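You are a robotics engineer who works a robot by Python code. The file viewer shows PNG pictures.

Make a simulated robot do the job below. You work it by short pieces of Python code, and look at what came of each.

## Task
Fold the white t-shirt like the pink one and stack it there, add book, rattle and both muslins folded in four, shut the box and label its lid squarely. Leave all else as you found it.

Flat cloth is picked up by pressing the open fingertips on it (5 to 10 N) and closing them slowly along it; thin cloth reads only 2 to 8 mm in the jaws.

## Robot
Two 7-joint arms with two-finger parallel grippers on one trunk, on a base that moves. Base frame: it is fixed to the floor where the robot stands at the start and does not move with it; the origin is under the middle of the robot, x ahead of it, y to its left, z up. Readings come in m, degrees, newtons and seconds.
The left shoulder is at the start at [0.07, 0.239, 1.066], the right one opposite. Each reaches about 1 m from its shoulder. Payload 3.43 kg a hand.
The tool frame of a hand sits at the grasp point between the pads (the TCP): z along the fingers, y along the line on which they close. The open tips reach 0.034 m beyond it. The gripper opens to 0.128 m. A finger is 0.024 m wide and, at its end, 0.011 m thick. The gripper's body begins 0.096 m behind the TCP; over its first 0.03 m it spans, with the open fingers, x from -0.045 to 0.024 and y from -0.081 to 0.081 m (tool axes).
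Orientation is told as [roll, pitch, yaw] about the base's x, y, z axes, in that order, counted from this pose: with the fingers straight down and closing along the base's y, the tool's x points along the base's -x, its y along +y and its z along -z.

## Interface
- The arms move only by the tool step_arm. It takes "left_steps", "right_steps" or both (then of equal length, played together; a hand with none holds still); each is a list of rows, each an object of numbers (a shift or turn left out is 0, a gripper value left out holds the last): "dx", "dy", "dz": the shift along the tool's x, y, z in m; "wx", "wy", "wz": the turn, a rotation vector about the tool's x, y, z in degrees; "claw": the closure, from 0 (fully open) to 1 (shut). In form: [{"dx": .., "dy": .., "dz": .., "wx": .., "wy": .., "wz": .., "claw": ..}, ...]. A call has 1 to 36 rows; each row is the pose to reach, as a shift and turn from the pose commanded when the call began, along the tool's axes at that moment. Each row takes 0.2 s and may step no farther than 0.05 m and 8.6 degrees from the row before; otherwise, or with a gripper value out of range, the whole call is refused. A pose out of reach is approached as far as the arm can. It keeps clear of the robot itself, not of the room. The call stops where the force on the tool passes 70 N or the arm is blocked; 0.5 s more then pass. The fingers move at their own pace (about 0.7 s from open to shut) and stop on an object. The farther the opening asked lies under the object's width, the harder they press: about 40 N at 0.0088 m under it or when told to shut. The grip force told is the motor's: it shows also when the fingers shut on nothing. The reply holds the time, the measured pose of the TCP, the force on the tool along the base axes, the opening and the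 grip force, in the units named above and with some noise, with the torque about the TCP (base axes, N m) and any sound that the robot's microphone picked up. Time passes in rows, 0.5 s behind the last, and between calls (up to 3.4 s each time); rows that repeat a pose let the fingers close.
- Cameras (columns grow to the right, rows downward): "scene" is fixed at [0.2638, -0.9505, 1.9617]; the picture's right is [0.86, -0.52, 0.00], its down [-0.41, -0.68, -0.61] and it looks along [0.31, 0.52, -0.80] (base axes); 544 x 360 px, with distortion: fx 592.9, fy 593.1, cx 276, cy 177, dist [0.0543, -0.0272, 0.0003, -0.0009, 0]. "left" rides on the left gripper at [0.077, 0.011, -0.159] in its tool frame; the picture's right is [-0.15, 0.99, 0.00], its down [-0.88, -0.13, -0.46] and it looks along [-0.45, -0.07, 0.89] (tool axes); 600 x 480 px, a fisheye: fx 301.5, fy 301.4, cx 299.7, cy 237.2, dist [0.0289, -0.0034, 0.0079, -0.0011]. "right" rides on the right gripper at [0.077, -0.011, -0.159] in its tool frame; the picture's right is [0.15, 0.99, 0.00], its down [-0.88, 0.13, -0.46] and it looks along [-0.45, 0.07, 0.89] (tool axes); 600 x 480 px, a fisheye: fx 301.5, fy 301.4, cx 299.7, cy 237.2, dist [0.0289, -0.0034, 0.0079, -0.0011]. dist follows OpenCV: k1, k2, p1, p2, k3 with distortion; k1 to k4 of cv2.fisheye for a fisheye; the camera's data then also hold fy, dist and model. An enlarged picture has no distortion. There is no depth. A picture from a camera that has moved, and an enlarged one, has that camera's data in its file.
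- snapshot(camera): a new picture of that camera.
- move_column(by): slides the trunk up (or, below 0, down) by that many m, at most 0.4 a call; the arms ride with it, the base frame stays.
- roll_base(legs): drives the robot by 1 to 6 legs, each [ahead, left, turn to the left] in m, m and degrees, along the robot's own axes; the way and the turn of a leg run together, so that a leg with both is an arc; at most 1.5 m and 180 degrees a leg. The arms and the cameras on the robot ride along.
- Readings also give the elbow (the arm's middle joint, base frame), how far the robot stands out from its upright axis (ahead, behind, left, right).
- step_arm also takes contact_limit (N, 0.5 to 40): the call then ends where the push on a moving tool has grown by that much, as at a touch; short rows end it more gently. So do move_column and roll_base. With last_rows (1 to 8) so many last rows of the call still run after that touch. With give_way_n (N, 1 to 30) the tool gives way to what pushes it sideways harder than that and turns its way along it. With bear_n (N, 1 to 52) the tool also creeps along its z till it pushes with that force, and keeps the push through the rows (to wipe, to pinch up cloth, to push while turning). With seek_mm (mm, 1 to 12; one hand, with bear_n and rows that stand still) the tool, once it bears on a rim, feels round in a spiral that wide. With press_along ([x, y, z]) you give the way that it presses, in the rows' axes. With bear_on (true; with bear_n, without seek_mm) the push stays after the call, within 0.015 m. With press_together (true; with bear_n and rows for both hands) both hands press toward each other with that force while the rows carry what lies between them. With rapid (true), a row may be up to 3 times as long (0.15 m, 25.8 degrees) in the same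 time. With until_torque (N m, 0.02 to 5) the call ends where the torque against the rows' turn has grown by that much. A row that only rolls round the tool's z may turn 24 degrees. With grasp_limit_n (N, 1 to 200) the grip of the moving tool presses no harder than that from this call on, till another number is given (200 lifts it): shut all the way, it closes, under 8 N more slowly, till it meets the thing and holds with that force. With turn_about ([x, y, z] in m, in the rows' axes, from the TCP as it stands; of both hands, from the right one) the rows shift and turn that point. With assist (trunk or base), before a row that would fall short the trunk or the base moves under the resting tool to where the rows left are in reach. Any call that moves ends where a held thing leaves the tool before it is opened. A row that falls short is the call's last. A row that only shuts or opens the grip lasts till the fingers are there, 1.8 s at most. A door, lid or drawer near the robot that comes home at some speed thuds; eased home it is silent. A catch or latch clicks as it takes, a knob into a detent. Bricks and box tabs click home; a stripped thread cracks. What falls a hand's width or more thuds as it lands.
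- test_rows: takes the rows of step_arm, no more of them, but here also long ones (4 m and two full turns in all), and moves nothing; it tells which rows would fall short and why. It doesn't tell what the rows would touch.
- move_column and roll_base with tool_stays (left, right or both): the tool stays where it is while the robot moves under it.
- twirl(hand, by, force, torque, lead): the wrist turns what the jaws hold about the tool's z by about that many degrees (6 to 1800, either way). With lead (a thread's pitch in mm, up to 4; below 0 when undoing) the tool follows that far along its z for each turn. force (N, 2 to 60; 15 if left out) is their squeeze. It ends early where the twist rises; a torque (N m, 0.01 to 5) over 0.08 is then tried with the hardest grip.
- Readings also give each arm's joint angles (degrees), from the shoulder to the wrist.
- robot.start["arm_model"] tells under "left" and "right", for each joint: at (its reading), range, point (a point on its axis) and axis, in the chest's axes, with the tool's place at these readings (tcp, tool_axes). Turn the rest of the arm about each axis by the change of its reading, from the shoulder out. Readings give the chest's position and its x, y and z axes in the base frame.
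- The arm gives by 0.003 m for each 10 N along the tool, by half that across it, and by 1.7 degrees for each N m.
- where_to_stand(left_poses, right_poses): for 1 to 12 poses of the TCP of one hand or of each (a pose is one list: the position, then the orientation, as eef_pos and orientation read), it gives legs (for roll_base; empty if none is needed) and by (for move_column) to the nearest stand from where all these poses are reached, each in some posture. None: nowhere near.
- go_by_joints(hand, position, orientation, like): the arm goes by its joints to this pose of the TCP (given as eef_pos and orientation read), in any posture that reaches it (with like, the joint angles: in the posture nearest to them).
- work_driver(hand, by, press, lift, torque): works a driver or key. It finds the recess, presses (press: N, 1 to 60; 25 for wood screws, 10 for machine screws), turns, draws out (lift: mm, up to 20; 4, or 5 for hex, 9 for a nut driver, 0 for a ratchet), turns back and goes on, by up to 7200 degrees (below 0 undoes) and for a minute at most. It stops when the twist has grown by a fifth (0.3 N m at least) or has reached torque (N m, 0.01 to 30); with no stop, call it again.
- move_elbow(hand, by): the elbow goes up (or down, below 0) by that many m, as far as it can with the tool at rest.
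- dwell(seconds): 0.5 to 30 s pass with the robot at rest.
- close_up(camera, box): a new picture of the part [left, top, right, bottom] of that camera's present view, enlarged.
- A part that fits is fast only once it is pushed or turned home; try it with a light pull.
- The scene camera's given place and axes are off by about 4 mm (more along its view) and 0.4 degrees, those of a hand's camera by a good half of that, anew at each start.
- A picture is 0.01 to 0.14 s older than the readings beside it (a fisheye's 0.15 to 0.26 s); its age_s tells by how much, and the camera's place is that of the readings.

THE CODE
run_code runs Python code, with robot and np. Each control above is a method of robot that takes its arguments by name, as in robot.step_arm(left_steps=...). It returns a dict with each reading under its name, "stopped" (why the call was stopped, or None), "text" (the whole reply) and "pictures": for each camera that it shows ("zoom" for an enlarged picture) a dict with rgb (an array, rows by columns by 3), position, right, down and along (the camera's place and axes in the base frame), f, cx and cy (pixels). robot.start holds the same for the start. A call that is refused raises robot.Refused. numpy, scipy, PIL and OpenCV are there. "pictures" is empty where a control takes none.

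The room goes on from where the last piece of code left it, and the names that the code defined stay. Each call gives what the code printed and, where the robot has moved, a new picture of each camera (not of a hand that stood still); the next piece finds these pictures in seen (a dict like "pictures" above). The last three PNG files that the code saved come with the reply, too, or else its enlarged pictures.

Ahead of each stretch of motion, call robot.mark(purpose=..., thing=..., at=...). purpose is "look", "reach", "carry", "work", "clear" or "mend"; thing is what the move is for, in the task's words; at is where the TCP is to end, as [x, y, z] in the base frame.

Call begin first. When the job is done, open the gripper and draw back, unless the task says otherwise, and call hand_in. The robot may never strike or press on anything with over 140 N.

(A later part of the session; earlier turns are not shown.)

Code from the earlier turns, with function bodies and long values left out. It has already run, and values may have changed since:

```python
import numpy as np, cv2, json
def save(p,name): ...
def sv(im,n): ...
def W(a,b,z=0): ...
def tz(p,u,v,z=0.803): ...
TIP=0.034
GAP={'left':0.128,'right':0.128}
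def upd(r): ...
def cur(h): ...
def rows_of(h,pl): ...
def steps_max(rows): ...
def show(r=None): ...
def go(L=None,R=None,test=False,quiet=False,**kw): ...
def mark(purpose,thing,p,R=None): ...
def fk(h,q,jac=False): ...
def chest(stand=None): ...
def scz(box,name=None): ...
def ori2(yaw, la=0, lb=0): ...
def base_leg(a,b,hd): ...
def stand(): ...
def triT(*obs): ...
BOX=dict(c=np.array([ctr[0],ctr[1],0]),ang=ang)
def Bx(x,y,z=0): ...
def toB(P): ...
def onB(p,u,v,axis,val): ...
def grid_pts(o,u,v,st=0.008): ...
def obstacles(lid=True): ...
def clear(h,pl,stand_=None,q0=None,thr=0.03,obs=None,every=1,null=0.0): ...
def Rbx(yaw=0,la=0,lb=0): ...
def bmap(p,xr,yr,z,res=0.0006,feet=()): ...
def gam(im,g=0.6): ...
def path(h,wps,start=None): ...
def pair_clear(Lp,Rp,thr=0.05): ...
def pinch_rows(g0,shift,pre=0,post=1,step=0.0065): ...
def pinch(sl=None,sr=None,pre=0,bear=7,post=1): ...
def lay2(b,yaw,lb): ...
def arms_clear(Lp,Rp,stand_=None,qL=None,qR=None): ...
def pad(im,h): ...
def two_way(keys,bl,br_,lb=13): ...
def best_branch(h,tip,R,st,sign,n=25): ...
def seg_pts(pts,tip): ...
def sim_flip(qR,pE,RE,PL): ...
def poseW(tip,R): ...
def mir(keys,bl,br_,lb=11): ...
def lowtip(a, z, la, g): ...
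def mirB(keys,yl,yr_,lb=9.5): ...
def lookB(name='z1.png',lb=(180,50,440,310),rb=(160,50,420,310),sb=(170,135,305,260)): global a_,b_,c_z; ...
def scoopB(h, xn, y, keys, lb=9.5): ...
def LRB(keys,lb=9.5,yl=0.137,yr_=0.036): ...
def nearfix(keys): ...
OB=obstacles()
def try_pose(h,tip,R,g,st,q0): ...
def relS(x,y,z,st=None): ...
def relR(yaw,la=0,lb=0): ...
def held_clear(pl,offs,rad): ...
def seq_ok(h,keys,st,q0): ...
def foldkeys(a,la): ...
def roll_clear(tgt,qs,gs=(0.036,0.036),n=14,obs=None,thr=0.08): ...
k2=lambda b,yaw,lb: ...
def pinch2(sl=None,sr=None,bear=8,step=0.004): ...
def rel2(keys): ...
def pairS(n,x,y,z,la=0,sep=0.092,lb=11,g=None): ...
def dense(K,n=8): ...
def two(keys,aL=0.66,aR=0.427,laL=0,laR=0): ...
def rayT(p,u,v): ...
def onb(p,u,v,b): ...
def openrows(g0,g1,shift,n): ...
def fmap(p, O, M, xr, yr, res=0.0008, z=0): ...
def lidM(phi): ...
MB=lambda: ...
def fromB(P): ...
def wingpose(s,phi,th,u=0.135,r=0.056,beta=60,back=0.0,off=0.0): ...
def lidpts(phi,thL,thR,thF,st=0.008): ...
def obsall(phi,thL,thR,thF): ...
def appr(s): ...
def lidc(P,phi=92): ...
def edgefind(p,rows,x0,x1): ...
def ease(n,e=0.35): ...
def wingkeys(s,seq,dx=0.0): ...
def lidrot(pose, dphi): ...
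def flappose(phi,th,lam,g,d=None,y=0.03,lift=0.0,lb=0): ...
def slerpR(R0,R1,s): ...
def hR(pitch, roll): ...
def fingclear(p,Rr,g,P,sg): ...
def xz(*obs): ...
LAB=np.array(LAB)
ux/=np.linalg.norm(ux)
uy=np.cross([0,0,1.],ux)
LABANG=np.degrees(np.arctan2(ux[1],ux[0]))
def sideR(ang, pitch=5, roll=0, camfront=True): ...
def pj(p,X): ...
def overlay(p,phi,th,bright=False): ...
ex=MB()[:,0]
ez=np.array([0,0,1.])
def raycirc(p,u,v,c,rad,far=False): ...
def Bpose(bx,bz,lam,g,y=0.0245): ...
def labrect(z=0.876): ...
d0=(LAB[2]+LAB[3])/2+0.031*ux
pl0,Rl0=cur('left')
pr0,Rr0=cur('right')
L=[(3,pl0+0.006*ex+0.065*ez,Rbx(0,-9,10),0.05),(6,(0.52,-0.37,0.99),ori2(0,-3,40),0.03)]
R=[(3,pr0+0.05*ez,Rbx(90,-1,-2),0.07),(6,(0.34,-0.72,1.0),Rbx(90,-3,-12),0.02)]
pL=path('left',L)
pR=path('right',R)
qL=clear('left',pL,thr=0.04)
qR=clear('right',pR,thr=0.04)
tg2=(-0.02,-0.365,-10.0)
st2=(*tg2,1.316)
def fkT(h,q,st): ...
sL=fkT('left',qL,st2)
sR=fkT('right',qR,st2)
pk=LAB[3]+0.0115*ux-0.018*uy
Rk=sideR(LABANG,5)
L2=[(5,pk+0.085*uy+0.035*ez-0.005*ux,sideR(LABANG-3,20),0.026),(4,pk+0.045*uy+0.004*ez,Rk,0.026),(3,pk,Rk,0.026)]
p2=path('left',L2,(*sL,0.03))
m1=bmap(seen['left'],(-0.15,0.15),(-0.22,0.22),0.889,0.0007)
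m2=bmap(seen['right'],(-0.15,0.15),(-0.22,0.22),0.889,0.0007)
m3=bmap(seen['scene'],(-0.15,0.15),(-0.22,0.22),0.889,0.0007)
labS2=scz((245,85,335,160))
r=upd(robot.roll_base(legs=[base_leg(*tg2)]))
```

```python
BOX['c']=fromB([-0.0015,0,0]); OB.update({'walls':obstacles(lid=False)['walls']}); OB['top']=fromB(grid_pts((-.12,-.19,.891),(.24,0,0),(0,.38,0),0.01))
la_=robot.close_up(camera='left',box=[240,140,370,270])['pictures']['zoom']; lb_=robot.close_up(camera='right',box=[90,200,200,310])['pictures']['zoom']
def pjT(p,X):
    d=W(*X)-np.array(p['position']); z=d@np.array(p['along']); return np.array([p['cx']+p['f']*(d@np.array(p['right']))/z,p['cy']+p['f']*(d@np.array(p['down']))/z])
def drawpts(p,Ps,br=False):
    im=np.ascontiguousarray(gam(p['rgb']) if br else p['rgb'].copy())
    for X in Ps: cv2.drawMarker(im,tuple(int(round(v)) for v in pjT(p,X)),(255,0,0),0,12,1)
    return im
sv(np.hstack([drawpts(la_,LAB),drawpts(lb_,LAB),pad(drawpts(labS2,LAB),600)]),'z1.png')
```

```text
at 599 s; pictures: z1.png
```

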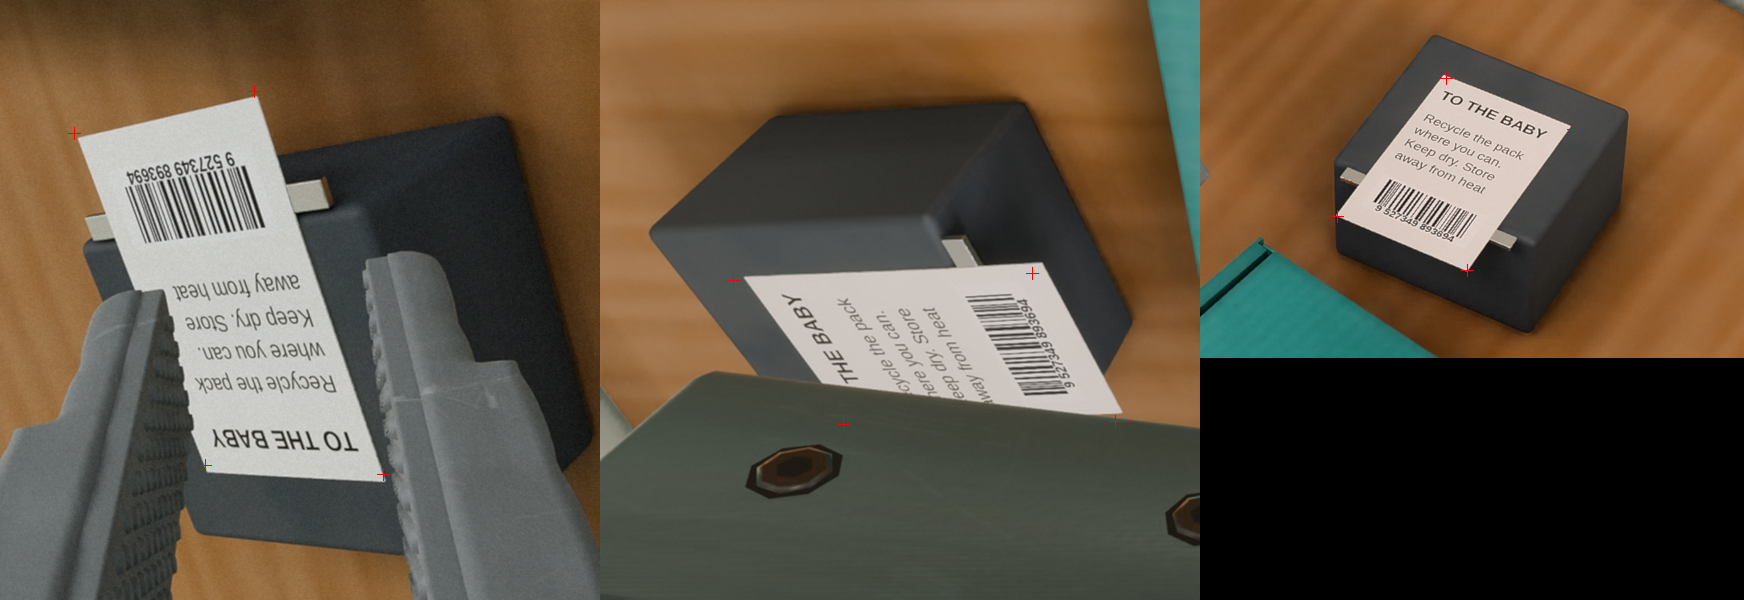

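```python
LZ=0.875
pk=LAB[3]+0.0105*ux-0.019*uy; pk[2]=LZ+0.001; Rk=sideR(LABANG,5)
ppre=pk-0.042*Rk[:,2]
L=[(6,pk+0.085*uy+0.032*ez-0.005*ux,sideR(LABANG-3,18),0.026),(4,ppre,Rk,0.026)]
pL=path('left',L); print(steps_max(rows_of('left',pL))); clear('left',pL,thr=0.04)
go(L,None,test=True)
mark('reach','label',pk,Rk)
r=go(L,None)
la_=robot.close_up(camera='left',box=[220,120,380,280])['pictures']['zoom']; sc_=scz((215,80,335,170))
sv(np.hstack([drawpts(la_,LAB,True),pad(sc_['rgb'],600)]),'z1.png')
```

```text
(np.float64(0.0191), np.float64(5.47))
left ikerr 0.0 margin(deg,joint,row) (14, 5, 10) qend [ 34.  37. -53.  68. 150. -52. -20.] elb [0.34 0.06 1.03] | {'disp-fing': (0.009, 10), 'table-body': (0.019, 10)}
{'left_steps': (10, (np.float64(0.0191), np.float64(5.47)))}
every row is in reach
left tip [ 0.6474 -0.3546  0.8794] z [ 0.11 -0.99 -0.09] y [-0.01  0.08 -1.  ] F [ 2.3  1.1 -0.9] gap 0.0266 gf 0.0 J [30.7, 35.2, -46.1, 68.0, 142.8, -54.1, -15.7] elb [0.33 0.05 1.02]
right tip [ 0.439  -0.6134  0.9989] z [ 0.07  0.2  -0.98] y [-0.99  0.15 -0.05] F [-0.4 -0.8  0.6] gap 0.0218 gf 0.0 J [104.6, 45.7, -118.2, 125.4, 88.3, -57.5, -14.3] elb [ 0.26 -0.95  1.38]
t 602.5 stopped None
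  > left joints allow a turn about the tool's z of: [170.0, -200.0]
at 602 s; pictures: scene, left, z1.png
```

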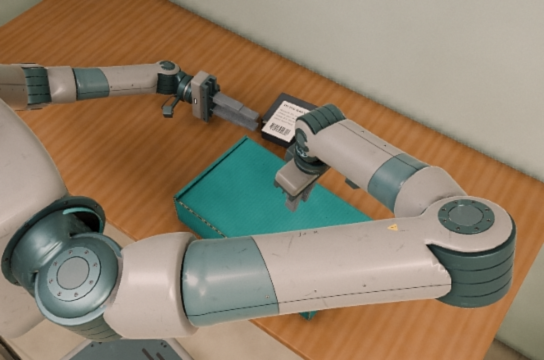

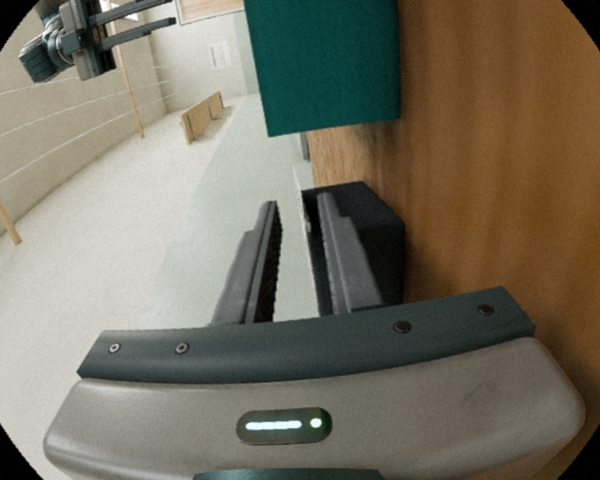

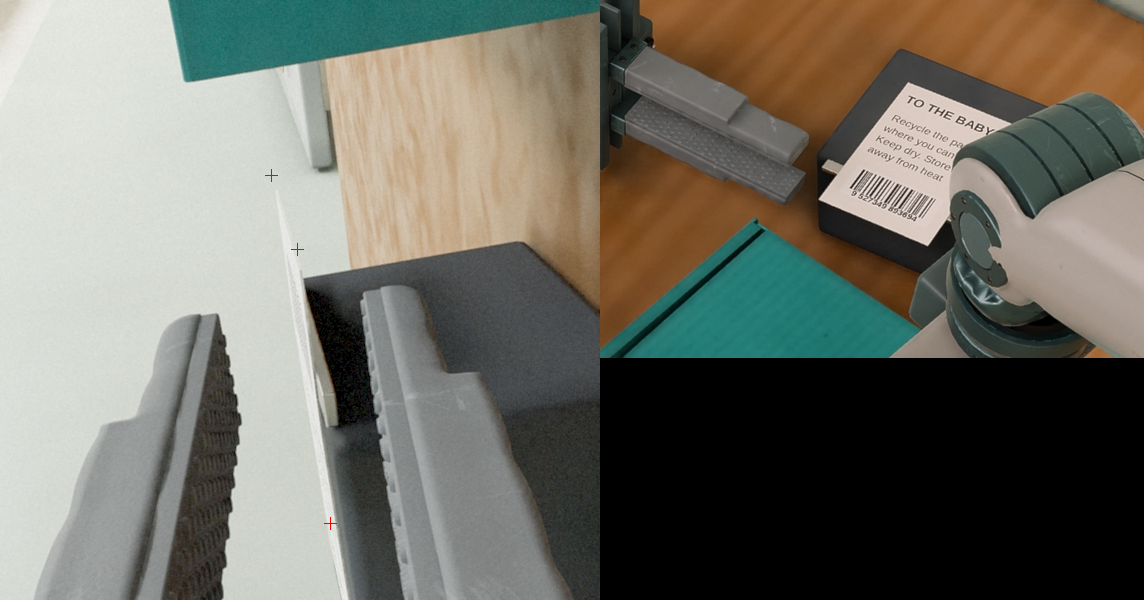

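```python
pk[2]=0.8765
mark('reach','label',pk,Rk)
r=go([(4,pk,Rk,0.014)],None)
r=upd(robot.step_arm(left_steps=[{'claw':1.0}],grasp_limit_n=25)); show(r); GAP['left']=0.0
print([l for l in r['text'].split('\n') if 'left_torque' in l or 'sound' in l or 'left_mean' in l])
la_=robot.close_up(camera='left',box=[220,120,380,280])['pictures']['zoom']; sc_=scz((215,80,335,170))
sv(np.hstack([gam(la_['rgb']),pad(sc_['rgb'],600)]),'z1.png')
```

```text
left tip [ 0.6506 -0.3964  0.8767] z [ 0.11 -0.99 -0.09] y [-0.01  0.08 -1.  ] F [ 2.1  1.9 -0.8] gap 0.0133 gf 0.1 J [31.8, 31.4, -46.9, 67.3, 140.4, -51.5, -14.5] elb [0.34 0.02 1.01]
right tip [ 0.439  -0.6136  0.9988] z [ 0.07  0.2  -0.98] y [-0.99  0.15 -0.05] F [-0.6 -1.1  0.6] gap 0.0218 gf 0.0 J [104.6, 45.7, -118.2, 125.4, 88.3, -57.5, -14.3] elb [ 0.26 -0.95  1.38]
t 603.7 stopped None
  > left joints allow a turn about the tool's z of: [170.0, -200.0]
left tip [ 0.65   -0.3965  0.8768] z [ 0.11 -0.99 -0.09] y [-0.01  0.09 -1.  ] F [-0.2  2.1  0.4] gap 0.0 gf 40.1 J [31.8, 31.5, -46.9, 67.5, 140.3, -51.3, -14.5] elb [0.34 0.02 1.01]
right tip [ 0.439  -0.6136  0.9989] z [ 0.07  0.2  -0.98] y [-0.99  0.15 -0.05] F [-0.2 -0.9  0.4] gap 0.0218 gf 0.1 J [104.6, 45.7, -118.2, 125.4, 88.3, -57.5, -14.3] elb [ 0.26 -0.95  1.38]
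t 604.3 stopped None
  > left joints allow a turn about the tool's z of: [170.0, -200.0]
['left_mean force: [1.17, 2.5, -0.33]', 'left_torque: [0.01, -0.08, -0.38]']
at 604 s; pictures: scene, left, z1.png
```

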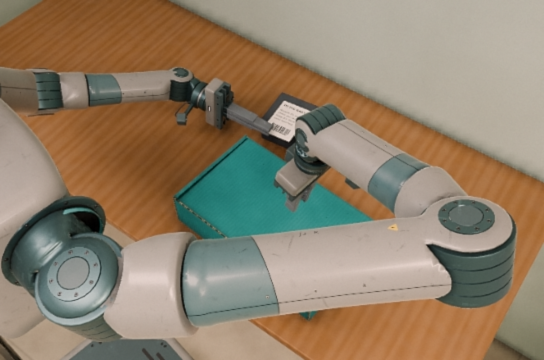

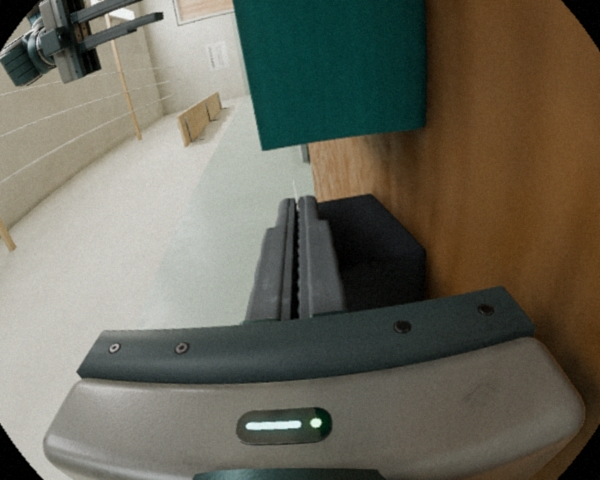

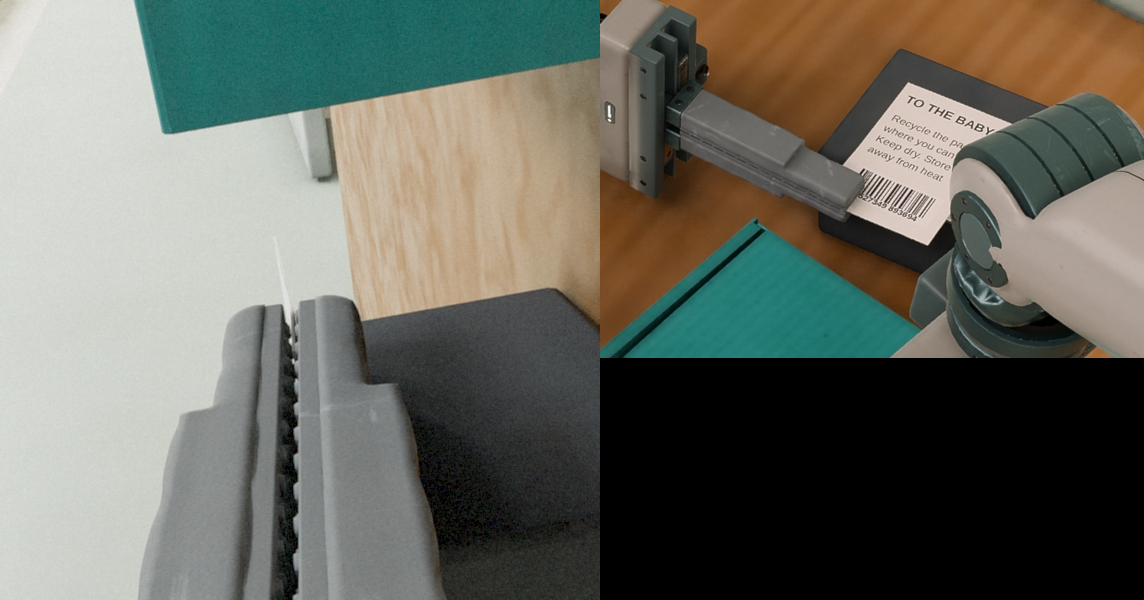

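```python
p0,R0=cur('left')
L=[(3,p0+0.016*ez+0.004*ux,sideR(LABANG,5,9),None),(5,p0+0.05*ez+0.0125*ux,sideR(LABANG,5,22),None)]
mark('work','label',L[-1][1],L[-1][2])
r=go(L,None,contact_limit=8); print([l for l in r['text'].split('\n') if 'left_torque' in l or 'sound' in l])
la_=robot.close_up(camera='left',box=[200,120,420,340])['pictures']['zoom']; sc_=scz((215,60,335,170)); rb_=robot.close_up(camera='right',box=[40,180,220,360])['pictures']['zoom']
sv(np.hstack([gam(la_['rgb']),pad(sc_['rgb'],600),rb_['rgb']]),'z1.png')
```

```text
left tip [ 0.6628 -0.3948  0.9268] z [ 0.08 -0.99 -0.08] y [-0.38  0.05 -0.93] F [ 2.1  1.4 -0.8] gap 0.0 gf 39.5 J [36.3, 34.3, -49.5, 71.1, 141.4, -50.9, 12.2] elb [0.35 0.04 1.03]
right tip [ 0.4391 -0.6135  0.9989] z [ 0.07  0.2  -0.98] y [-0.99  0.15 -0.05] F [-0.2 -1.3  0.6] gap 0.0218 gf 0.1 J [104.5, 45.7, -118.2, 125.4, 88.3, -57.5, -14.3] elb [ 0.26 -0.95  1.38]
t 606.8 stopped None
  > left joints allow a turn about the tool's z of: [200.0, -170.0]
['left_torque: [-0.06, -0.07, -0.52]']
at 607 s; pictures: scene, left, z1.png
```

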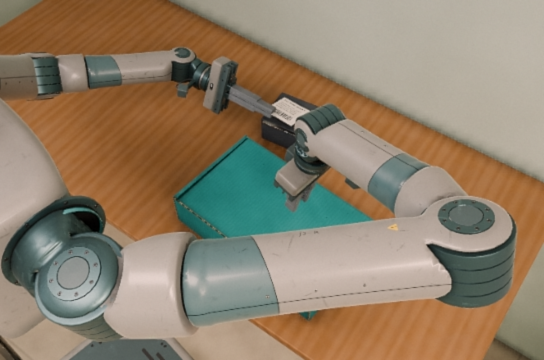

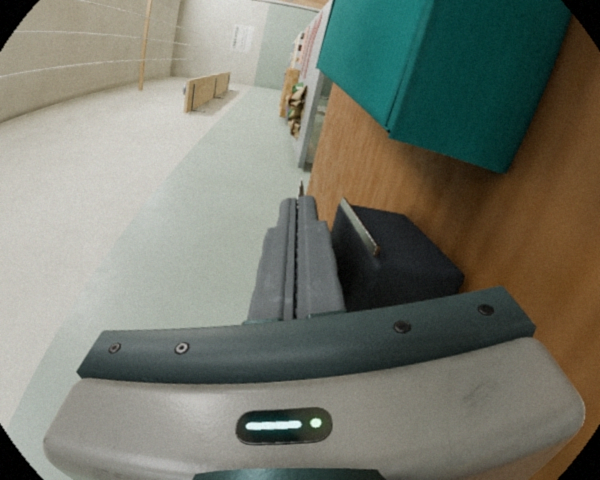

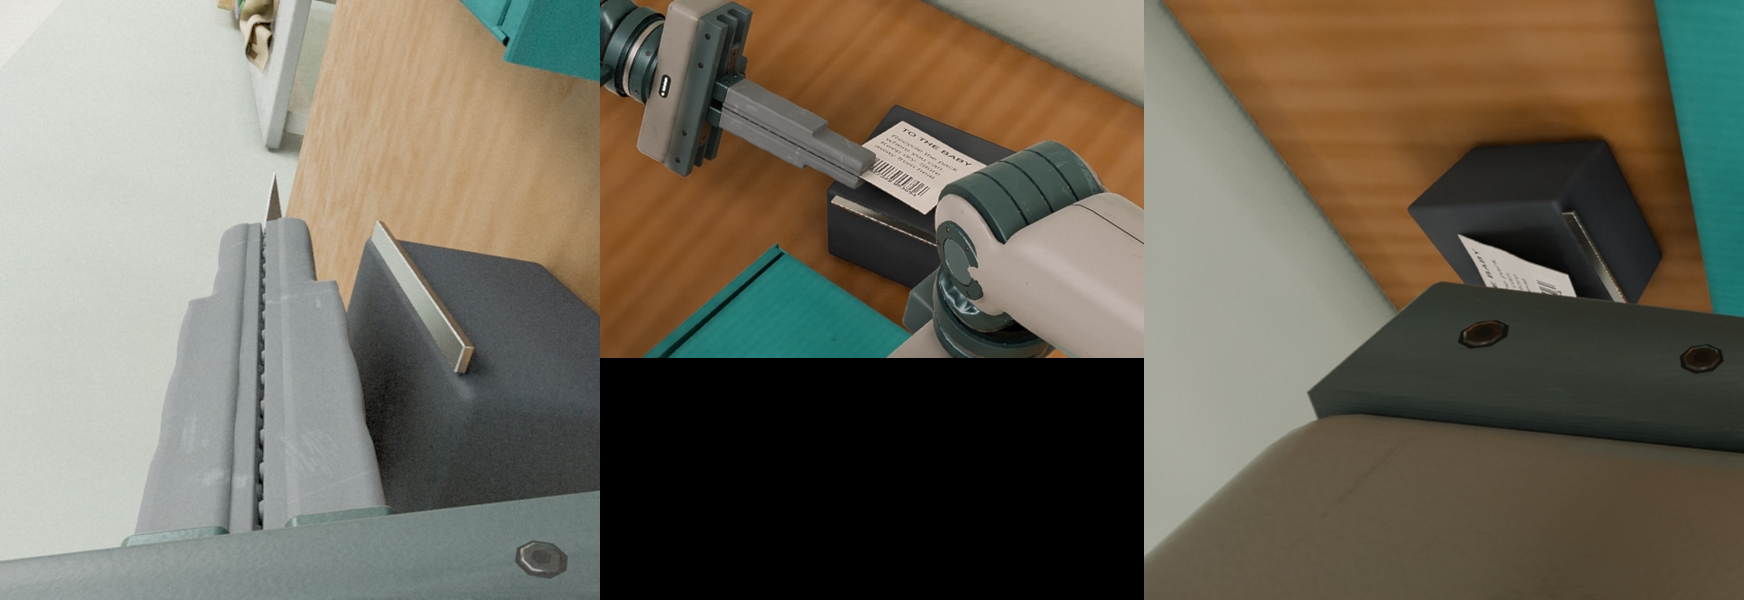

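```python
print('TL',tz(sc_,301,121,.875),'TR',tz(rb_,314,234,.875),'before',tz(lb_,145,277,.875), LAB[:2])
p0,R0=cur('left')
L=[(5,p0+0.045*ez+0.012*ux,sideR(LABANG,5,30),None)]
mark('work','label',L[-1][1],L[-1][2])
r=go(L,None,contact_limit=8); print([l for l in r['text'].split('\n') if 'left_torque' in l or 'sound' in l])
la_=robot.close_up(camera='left',box=[200,120,420,340])['pictures']['zoom']; sc_=scz((215,45,335,155)); rb_=robot.close_up(camera='right',box=[20,180,200,360])['pictures']['zoom']
sv(np.hstack([gam(la_['rgb']),pad(sc_['rgb'],600),rb_['rgb']]),'z1.png')
```

```text
TL [ 0.7629 -0.3561  0.875 ] TR [ 0.7567 -0.441   0.875 ] before [ 0.756  -0.4428  0.875 ] [[ 0.7517 -0.3662  0.8751]
 [ 0.7603 -0.4419  0.8756]]
left tip [ 0.6749 -0.3937  0.9712] z [ 0.06 -1.   -0.08] y [-0.51  0.03 -0.86] F [ 2.8  1.4 -0.9] gap 0.0 gf 39.6 J [39.0, 35.5, -48.4, 73.8, 139.7, -51.2, 26.1] elb [0.37 0.05 1.05]
right tip [ 0.4391 -0.6135  0.9987] z [ 0.07  0.2  -0.98] y [-0.99  0.15 -0.05] F [-0.1 -1.3  0.3] gap 0.0218 gf 0.1 J [104.5, 45.7, -118.3, 125.4, 88.2, -57.4, -14.2] elb [ 0.26 -0.95  1.38]
t 609.0 stopped None
  > left joints allow a turn about the tool's z of: [210.0, -160.0]
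['left_torque: [-0.08, -0.07, -0.66]']
at 609 s; pictures: scene, left, z1.png
```

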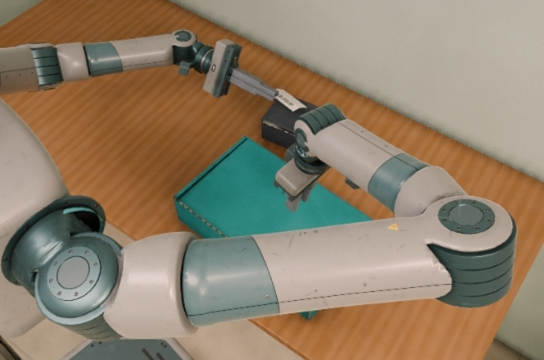

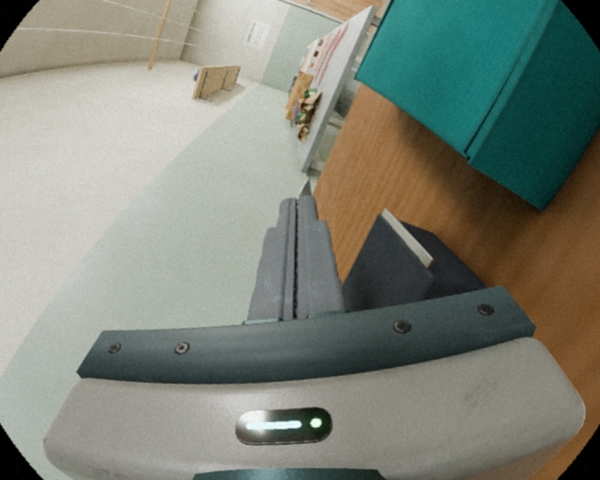

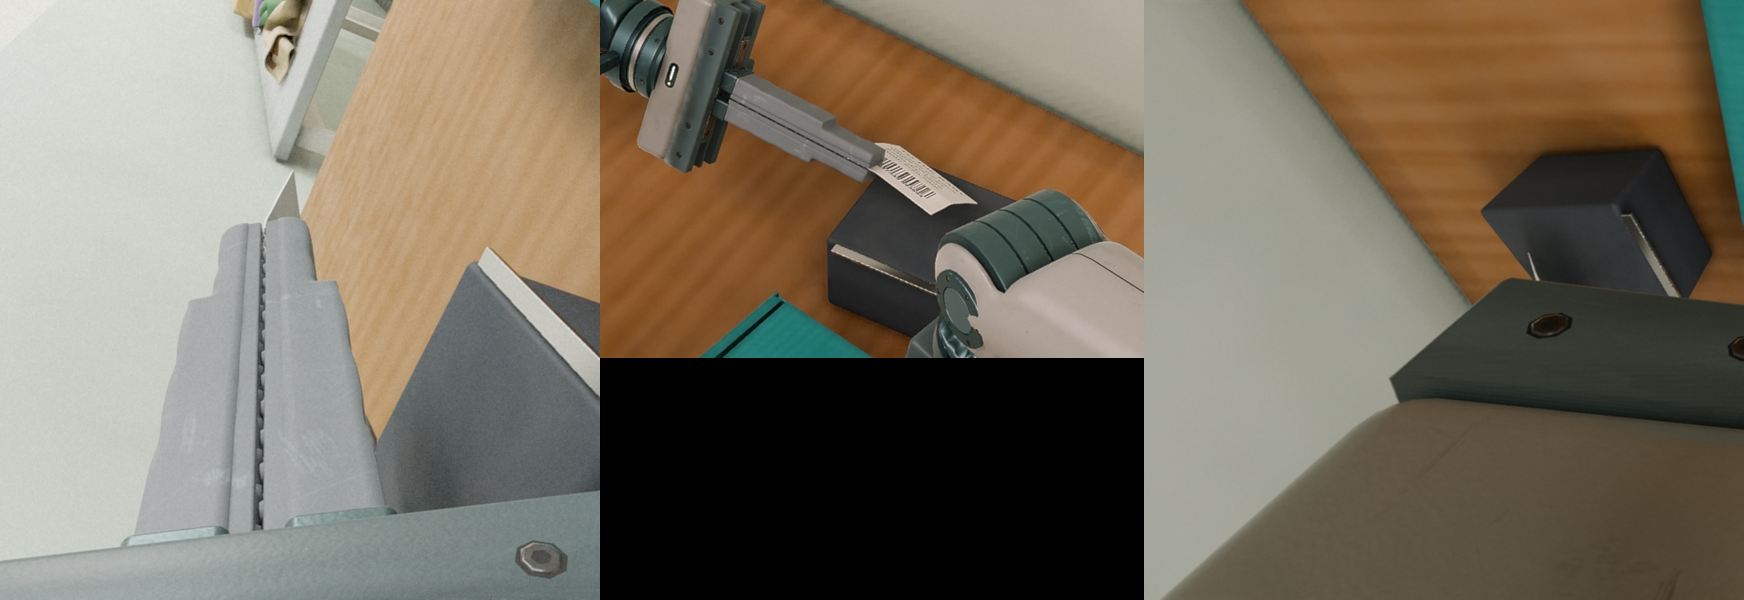

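```python
sc2=scz((262,78,322,123)); save(sc2,'z1.png')
TRc=triT((sc_,377,203),(rb_,385,253)); BRc=triT((sc_,330,214),(la_,294,170)); print('TR',TRc,'BR',BRc)
p0,R0=cur('left'); print(R0.T@(TRc[0]-p0),R0.T@(BRc[0]-p0), np.linalg.norm(TRc[0]-BRc[0]))
```

```text
TR (array([ 0.7624, -0.4259,  0.8786]), [0.0025, 0.0025]) BR (array([ 0.6683, -0.4478,  0.9619]), [0.0004, 0.0004])
[-0.11866883  0.03439023  0.04468378] [0.00608783 0.0094883  0.05411665] 0.1275668844175477
at 609 s; pictures: z1.png
```

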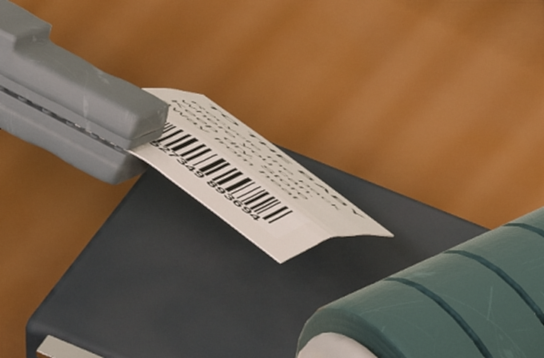

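```python
def raysph(p,u,v,c,rad):
    o,d=rayT(p,u,v); b=d@(o-c); q=b*b-((o-c)@(o-c)-rad*rad)
    return None if q<0 else [(o+d*(-b+s*np.sqrt(q))).round(4) for s in(-1,1)]
BR_=BRc[0]; S=raysph(sc2,393,236,BR_,0.1125); print(S)
TR_=S[1]; print('TL',raysph(sc2,203,94,TR_,0.076), 'mid',raysph(sc2,335,237,BR_,0.038))
print(R0.T@(TR_-p0), np.degrees(np.arctan2(*( (BR_-TR_)[[2]][0], np.linalg.norm((BR_-TR_)[:2])))))
print('dispenser corner now',tz(sc_,228,243,.874),' before',tz(labS2,136,163,.874))
```

```text
[array([ 0.6273, -0.5116,  1.045 ]), array([ 0.7543, -0.4333,  0.8909])]
TL [array([ 0.7342, -0.3742,  0.9343]), array([ 0.7551, -0.3596,  0.9093])] mid [array([ 0.6617, -0.4712,  0.9911]), array([ 0.7011, -0.4459,  0.9428])]
[-0.10484209  0.0276365   0.05058871] 39.14873147899837
dispenser corner now [ 0.6673 -0.3559  0.874 ]  before [ 0.6689 -0.3549  0.874 ]
at 609 s; pictures: none, as the robot has not moved
```

```python
BA=BOX['ang']
hov=Bx(-0.040,0.073,0.955); Rh=sideR(BA,0,12)
L=[(4,Bx(0.13,0.15,0.98),sideR(LABANG-3,3,18),None),(7,hov,Rh,None)]
R=[(11,Bx(0.03,-0.03,0.995),Rbx(4,-2,-3),0.036),(4,Bx(0.045,0.05,0.97),Rbx(0,-3,0),0.036)]
pL=path('left',L);pR=path('right',R); print(steps_max(rows_of('left',pL)),steps_max(rows_of('right',pR)))
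pLx=pL+[pL[-1]]*4
qL=clear('left',pL,thr=0.045);qR=clear('right',pR,thr=0.04);arms_clear(pLx,pR)
clear('left',[(Bx(-0.040,0.073,0.924),Rh,0.0)],q0=qL,thr=0.045)
go(L,R,test=True)
```

```text
(np.float64(0.0311), np.float64(3.11)) (np.float64(0.0269), np.float64(7.51))
left ikerr 0.0 margin(deg,joint,row) (25, 5, 1) qend [ 19.  37. -51. 107. 129. -35.  10.] elb [0.26 0.08 0.99] | {'walls-body': (0.01, 11), 'walls-block': (0.037, 11), 'walls-wrist': (0.044, 11), 'top-body': (0.013, 11), 'top-block': (0.037, 11), 'top-fing': (0.043, 11)}
right ikerr 0.0 margin(deg,joint,row) (19, 4, 1) qend [ 100.   20. -116.  109.   89.  -65.   82.] elb [ 0.39 -0.79  1.38] | {}
arm-arm (0.057, 'Lhand', 'fing', 14)
left ikerr 0.0 margin(deg,joint,row) (34, 5, 1) qend [ 16.  35. -50. 102. 130. -38.   6.] elb [0.25 0.07 0.97] | {'walls-body': (0.01, 1), 'walls-block': (0.024, 1), 'walls-fing': (0.014, 1), 'walls-wrist': (0.024, 1), 'top-body': (0.013, 1), 'top-block': (0.027, 1), 'top-fing': (0.012, 1), 'top-wrist': (0.026, 1), 'table-body': (0.044, 1)}
{'left_steps': (15, (np.float64(0.0311), np.float64(3.11))), 'right_steps': (15, (np.float64(0.0269), np.float64(7.51)))}
every row is in reach
at 609 s; pictures: scene
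```

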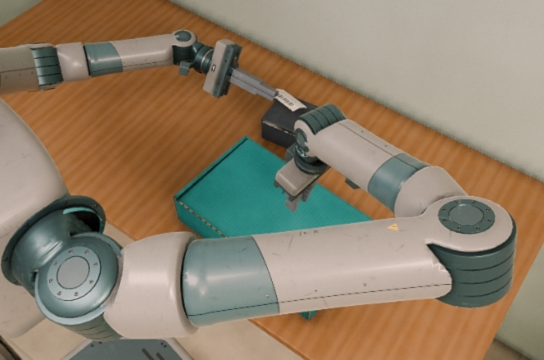

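```python
mark('carry','label',hov,Rh)
r=go(L,R)
rb_=robot.close_up(camera='right',box=[190,40,430,280])['pictures']['zoom']; la_=robot.close_up(camera='left',box=[200,120,420,340])['pictures']['zoom']; sc_=scz((200,130,330,230))
sv(np.hstack([rb_['rgb'],gam(la_['rgb']),pad(sc_['rgb'],600)]),'z1.png')
```

```text
left tip [ 0.4248 -0.4718  0.9573] z [-0.08 -1.    0.01] y [-0.21  0.01 -0.98] F [2.6 1.  0.3] gap 0.0 gf 39.5 J [18.5, 37.8, -50.8, 107.4, 129.9, -34.5, 9.8] elb [0.26 0.08 0.99]
right tip [ 0.5077 -0.5021  0.9702] z [ 0.05 -0.   -1.  ] y [0.08 1.   0.  ] F [-0.5 -0.4  0.4] gap 0.0348 gf 0.1 J [100.8, 19.3, -116.2, 109.1, 89.3, -65.1, 83.0] elb [ 0.39 -0.79  1.38]
t 612.6 stopped None
  > left joints allow a turn about the tool's z of: [200.0, -190.0]
  > right joints allow a turn about the tool's z of: [90.0, -250.0]
at 613 s; pictures: scene, right, left, z1.png
```

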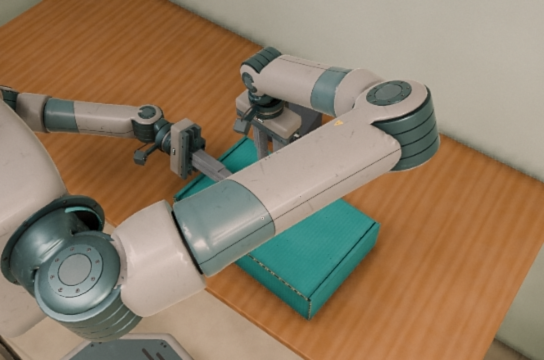

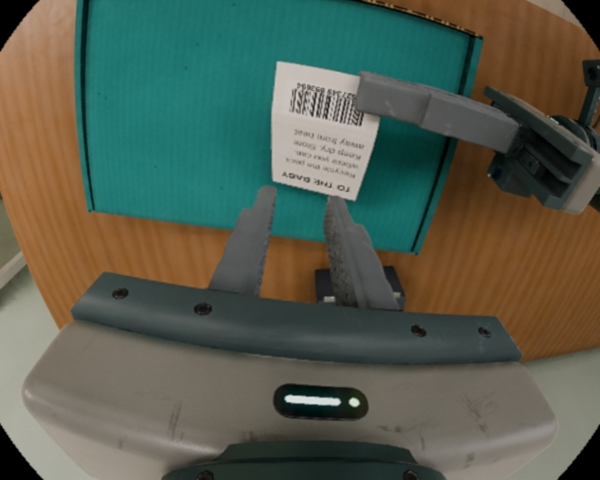

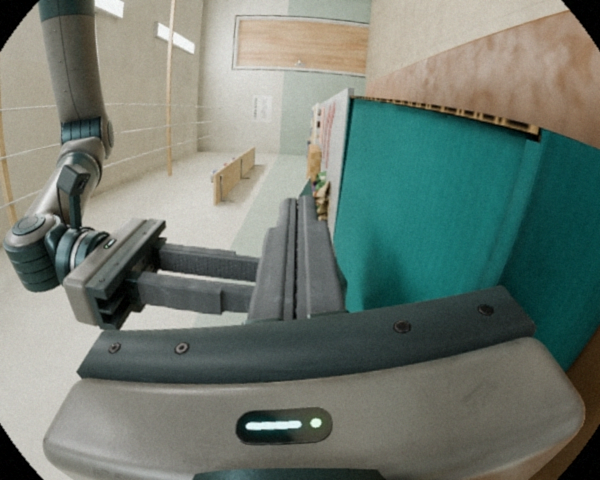

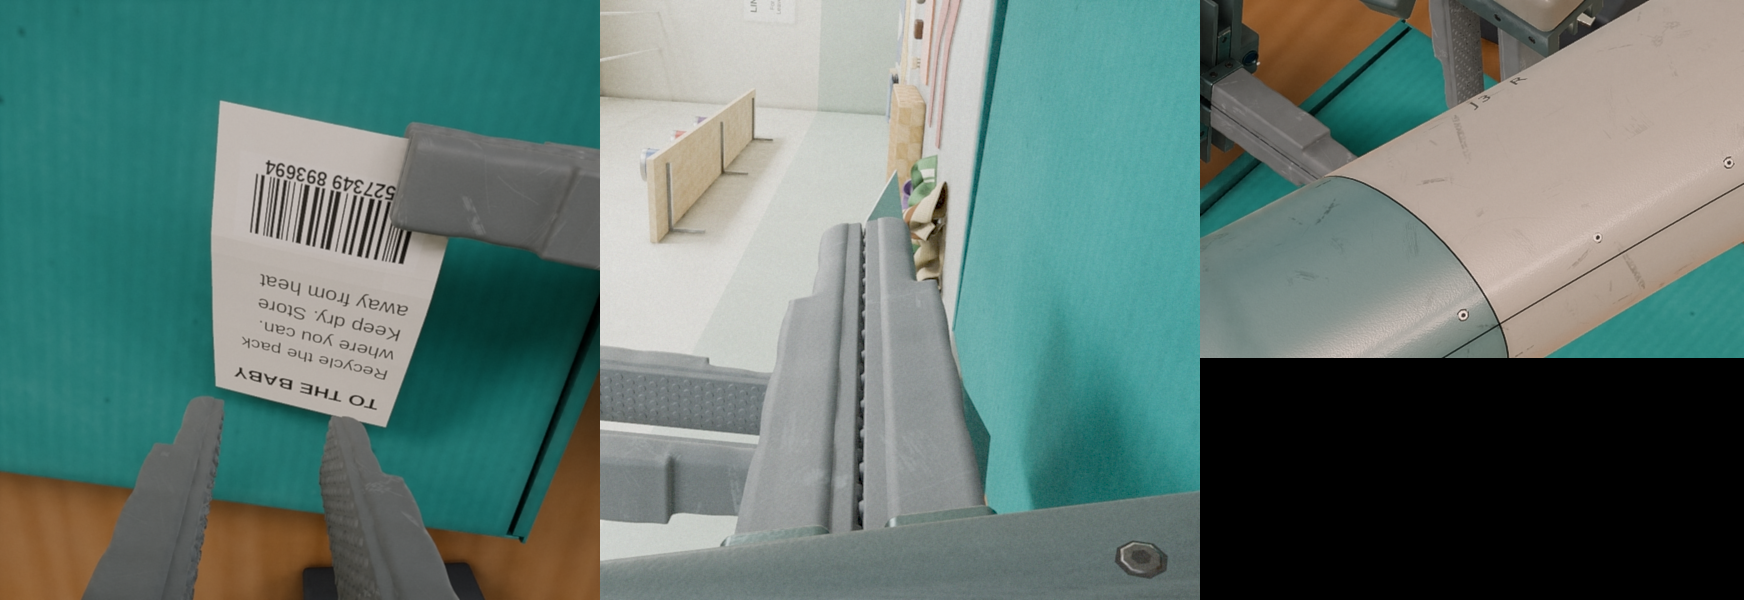

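```python
TR_,e1=triT((rb_,216,386),(la_,391,435)); BR_,e2=triT((rb_,221,100),(la_,297,171)); print(toB(TR_).round(4),e1,toB(BR_).round(4),e2,np.linalg.norm(TR_-BR_))
TLs=raysph(rb_,386,426,TR_,0.076); print([toB(x).round(4) for x in TLs])
M1=raysph(rb_,211,238,BR_,0.038); print('hinge1 right',[toB(x).round(4) for x in M1] if M1 else None)
print('left tip',toB(cur('left')[0]).round(4),'right tip',toB(cur('right')[0]).round(4))
m2=bmap(seen['right'],(-0.15,0.15),(-0.22,0.22),0.889,0.0005); sv(m2,'m.png')
```

```text
[0.0512 0.0272 0.9035] [0.0011, 0.0011] [-0.0498  0.0221  0.9491] [0.0015, 0.0015] 0.11094079502148883
[array([0.0445, 0.0953, 0.9367]), array([0.0564, 0.103 , 0.9061])]
hinge1 right [array([-0.017 ,  0.0239,  0.9681]), array([-0.0132,  0.0216,  0.9391])]
left tip [-0.0401  0.074   0.9573] right tip [0.0448 0.0503 0.9702]
at 613 s; pictures: m.png
```

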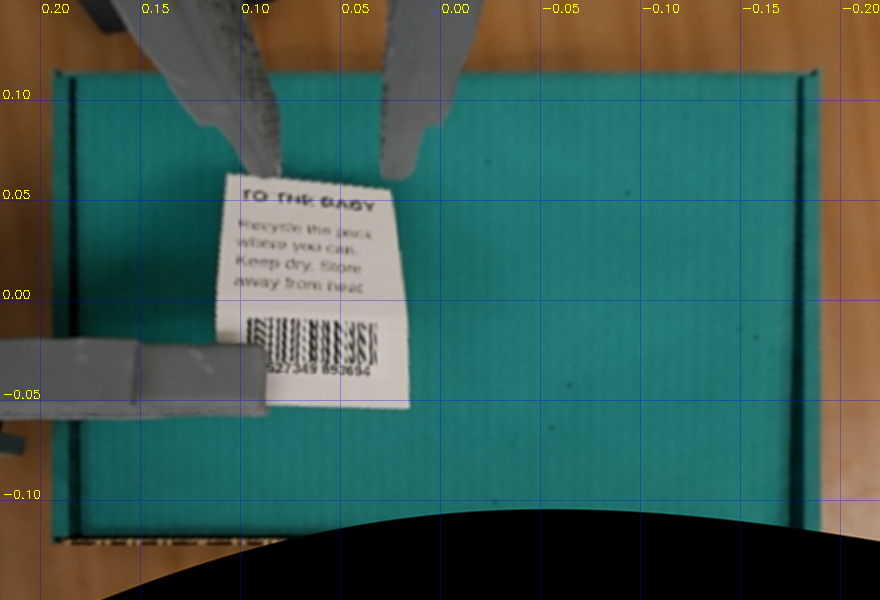

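```python
def dirB(p,u,v): return rayT(p,u,v)[1]@MB()
def plane_n(p,a,b): n=np.cross(dirB(p,*a),dirB(p,*b)); return n/np.linalg.norm(n)
n1=plane_n(rb_,(221,100.5),(403,136)); n2=plane_n(rb_,(216,386),(386,426.5))
hh=np.cross(n1,n2); hh/=np.linalg.norm(hh)*np.sign(hh[1]); print('hinge dir',hh.round(3),'yaw',np.degrees(np.arctan2(-hh[0],hh[1])),'roll',np.degrees(np.arcsin(hh[2])))
ed=toB(TR_)-toB(BR_); print('dot',hh@ed/np.linalg.norm(ed))
# hinge direction from each edge + perpendicularity to the long edge
for n in(n1,n2):
    h_=np.cross(n,ed); h_/=np.linalg.norm(h_)*np.sign(h_[1]); print(h_.round(3),np.degrees(np.arctan2(-h_[0],h_[1])),np.degrees(np.arcsin(h_[2])))
print([onB(seen['right'],*uv,2,0.889) for uv in[(88,210),(417,254),(483,37)]])
```

```text
hinge dir [0.025 0.981 0.191] yaw -1.4598040160574945 roll 11.00904224698793
dot -0.009870657626894553
[0.024 0.986 0.165] -1.3945638476222195 9.512190318780581
[0.03  0.984 0.178] -1.7430820823275612 10.260049325247186
[array([ 0.1132, -0.1887,  0.889 ]), array([0.114 , 0.1923, 0.889 ]), array([-0.121 ,  0.1939,  0.889 ])]
at 613 s; pictures: none, as the robot has not moved
```

```python
lay=Bx(-0.041,0.073,0.924); Rlay=sideR(BA+1.3,0,23)
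L=[(6,lay,Rlay,None)]; R=[(6,Bx(0.036,0.059,0.922),Rbx(0,0,0),0.036)]
pL=path('left',L);pR=path('right',R); clear('left',pL,thr=0.02); arms_clear(pL,pR)
mark('carry','label',lay,Rlay)
r=go(L,R)
rb_=robot.close_up(camera='right',box=[190,20,450,280])['pictures']['zoom']; la_=robot.close_up(camera='left',box=[200,120,420,340])['pictures']['zoom']
sv(np.hstack([rb_['rgb'],gam(la_['rgb'])]),'z1.png')
sv(bmap(rb_,(-0.09,0.09),(-0.02,0.15),0.888,0.0003),'m.png')
```

```text
left ikerr 0.0001 margin(deg,joint,row) (31, 5, 6) qend [ 17.  37. -52. 103. 133. -34.  14.] elb [0.25 0.07 0.98] | {'walls-body': (0.009, 6), 'walls-fing': (0.012, 6), 'top-body': (0.012, 5), 'top-fing': (0.01, 6)}
arm-arm (0.048, 'Lhand', 'fing', 6)
left tip [ 0.4244 -0.473   0.9238] z [-0.05 -1.   -0.  ] y [-0.39  0.02 -0.92] F [3.  1.2 0.9] gap 0.0 gf 39.9 J [17.0, 36.8, -52.0, 103.9, 132.2, -34.2, 14.7] elb [0.25 0.07 0.98]
right tip [ 0.4992 -0.4925  0.922 ] z [ 0. -0. -1.] y [0.08 1.   0.  ] F [-0.7 -1.   0. ] gap 0.0348 gf 0.1 J [95.6, 17.4, -117.3, 105.9, 87.7, -63.9, 82.5] elb [ 0.4  -0.78  1.34]
t 614.4 stopped None
  > left joints allow a turn about the tool's z of: [200.0, -180.0]
  > right joints allow a turn about the tool's z of: [90.0, -250.0]
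at 614 s; pictures: scene, right, left, z1.png, m.png
```

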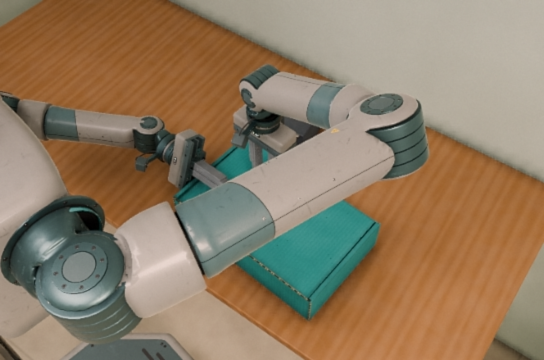

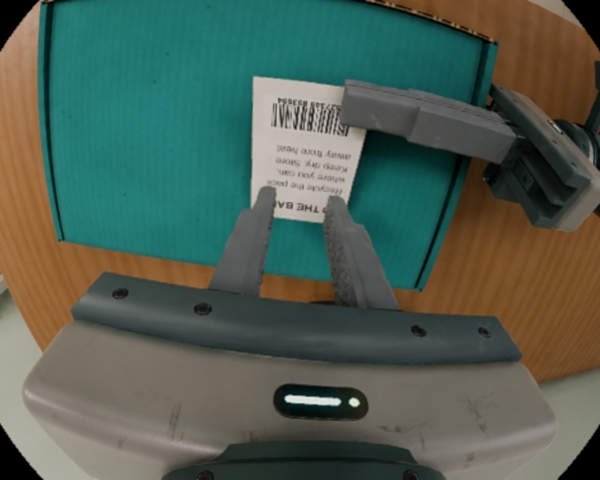

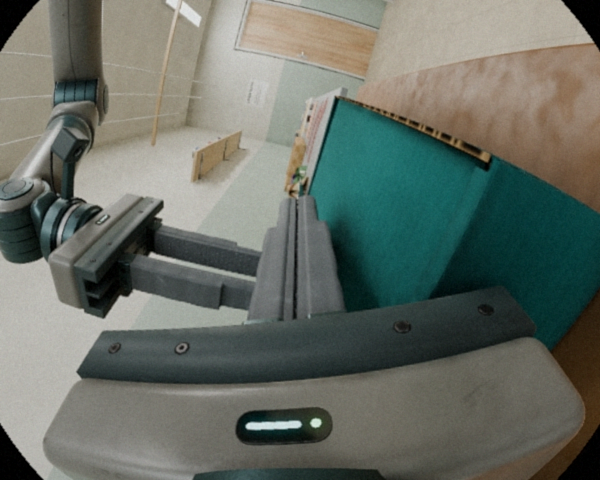

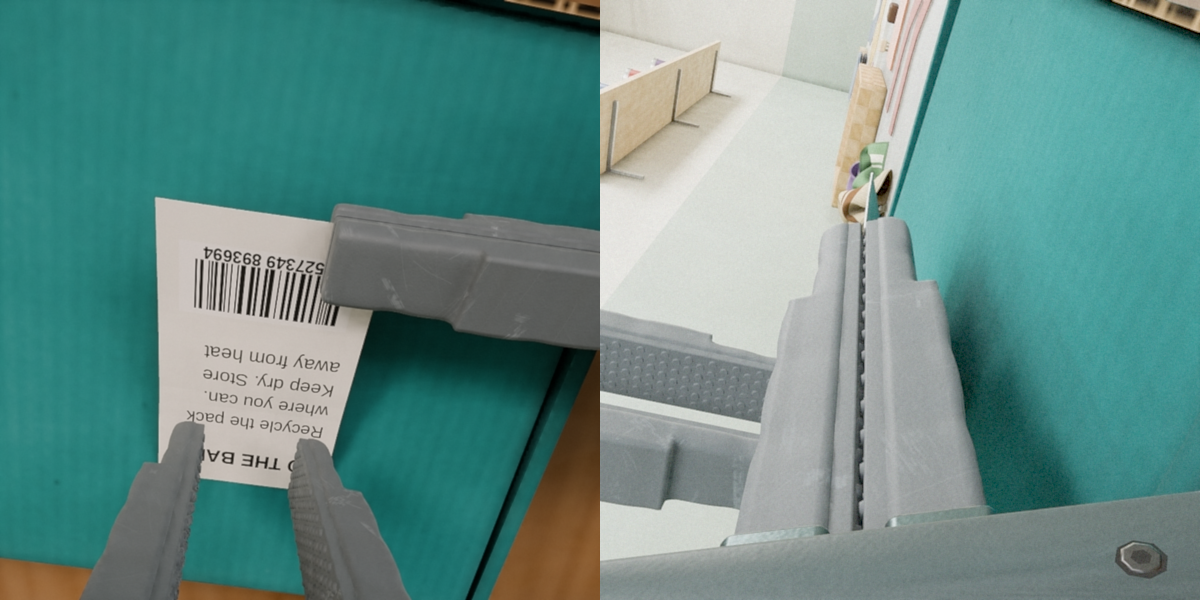

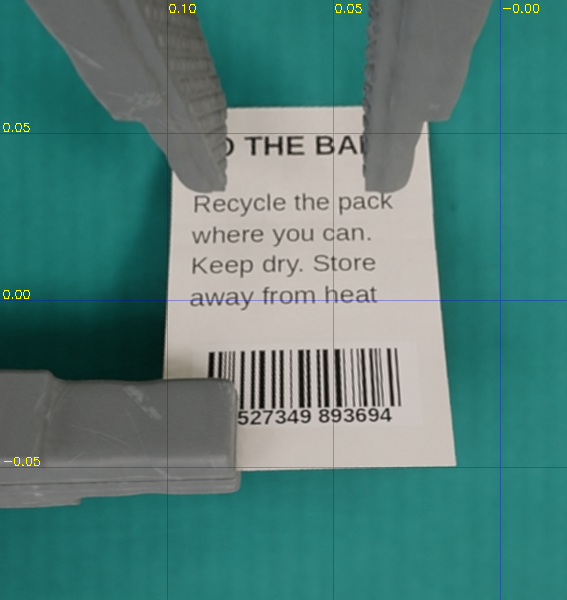

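```python
pp=Bx(0.041,0.060,0.883)
mark('work','label',pp,Rbx(0,0,0))
r=go(None,[(3,Bx(0.041,0.060,0.896),None,None),(4,pp,None,None)],contact_limit=8); print([l for l in r['text'].split('\n') if 'sound' in l])
rb_=robot.close_up(camera='right',box=[190,20,450,280])['pictures']['zoom']; la_=robot.close_up(camera='left',box=[200,120,420,340])['pictures']['zoom']
sv(np.hstack([rb_['rgb'],gam(la_['rgb'])]),'z1.png')
sv(bmap(rb_,(-0.09,0.09),(-0.02,0.15),0.888,0.0003),'m.png')
```

```text
left tip [ 0.425  -0.473   0.9235] z [-0.05 -1.   -0.  ] y [-0.39  0.03 -0.92] F [3.1 1.1 0.7] gap 0.0 gf 38.9 J [17.1, 36.8, -52.1, 103.8, 132.1, -34.1, 14.7] elb [0.25 0.07 0.98]
right tip [ 0.5049 -0.4919  0.89  ] z [ 0. -0. -1.] y [ 0.08  1.   -0.  ] F [-0.5 -0.6  0.3] gap 0.0348 gf 0.7 J [92.9, 16.3, -118.9, 102.9, 85.9, -62.0, 81.7] elb [ 0.4  -0.77  1.32]
t 616.8 stopped stopped in row 7 (right hand): the force on the tool changed by as much as was asked; the commanded pose now lies on the row's line, as far along as the tool got
  > right joints allow a turn about the tool's z of: [90.0, -250.0]
  > stopped in row 7 (right hand): the force on the tool changed by as much as was asked; the commanded pose now lies on the row's line, as far along as the tool got
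[]
at 617 s; pictures: scene, right, z1.png, m.png
```

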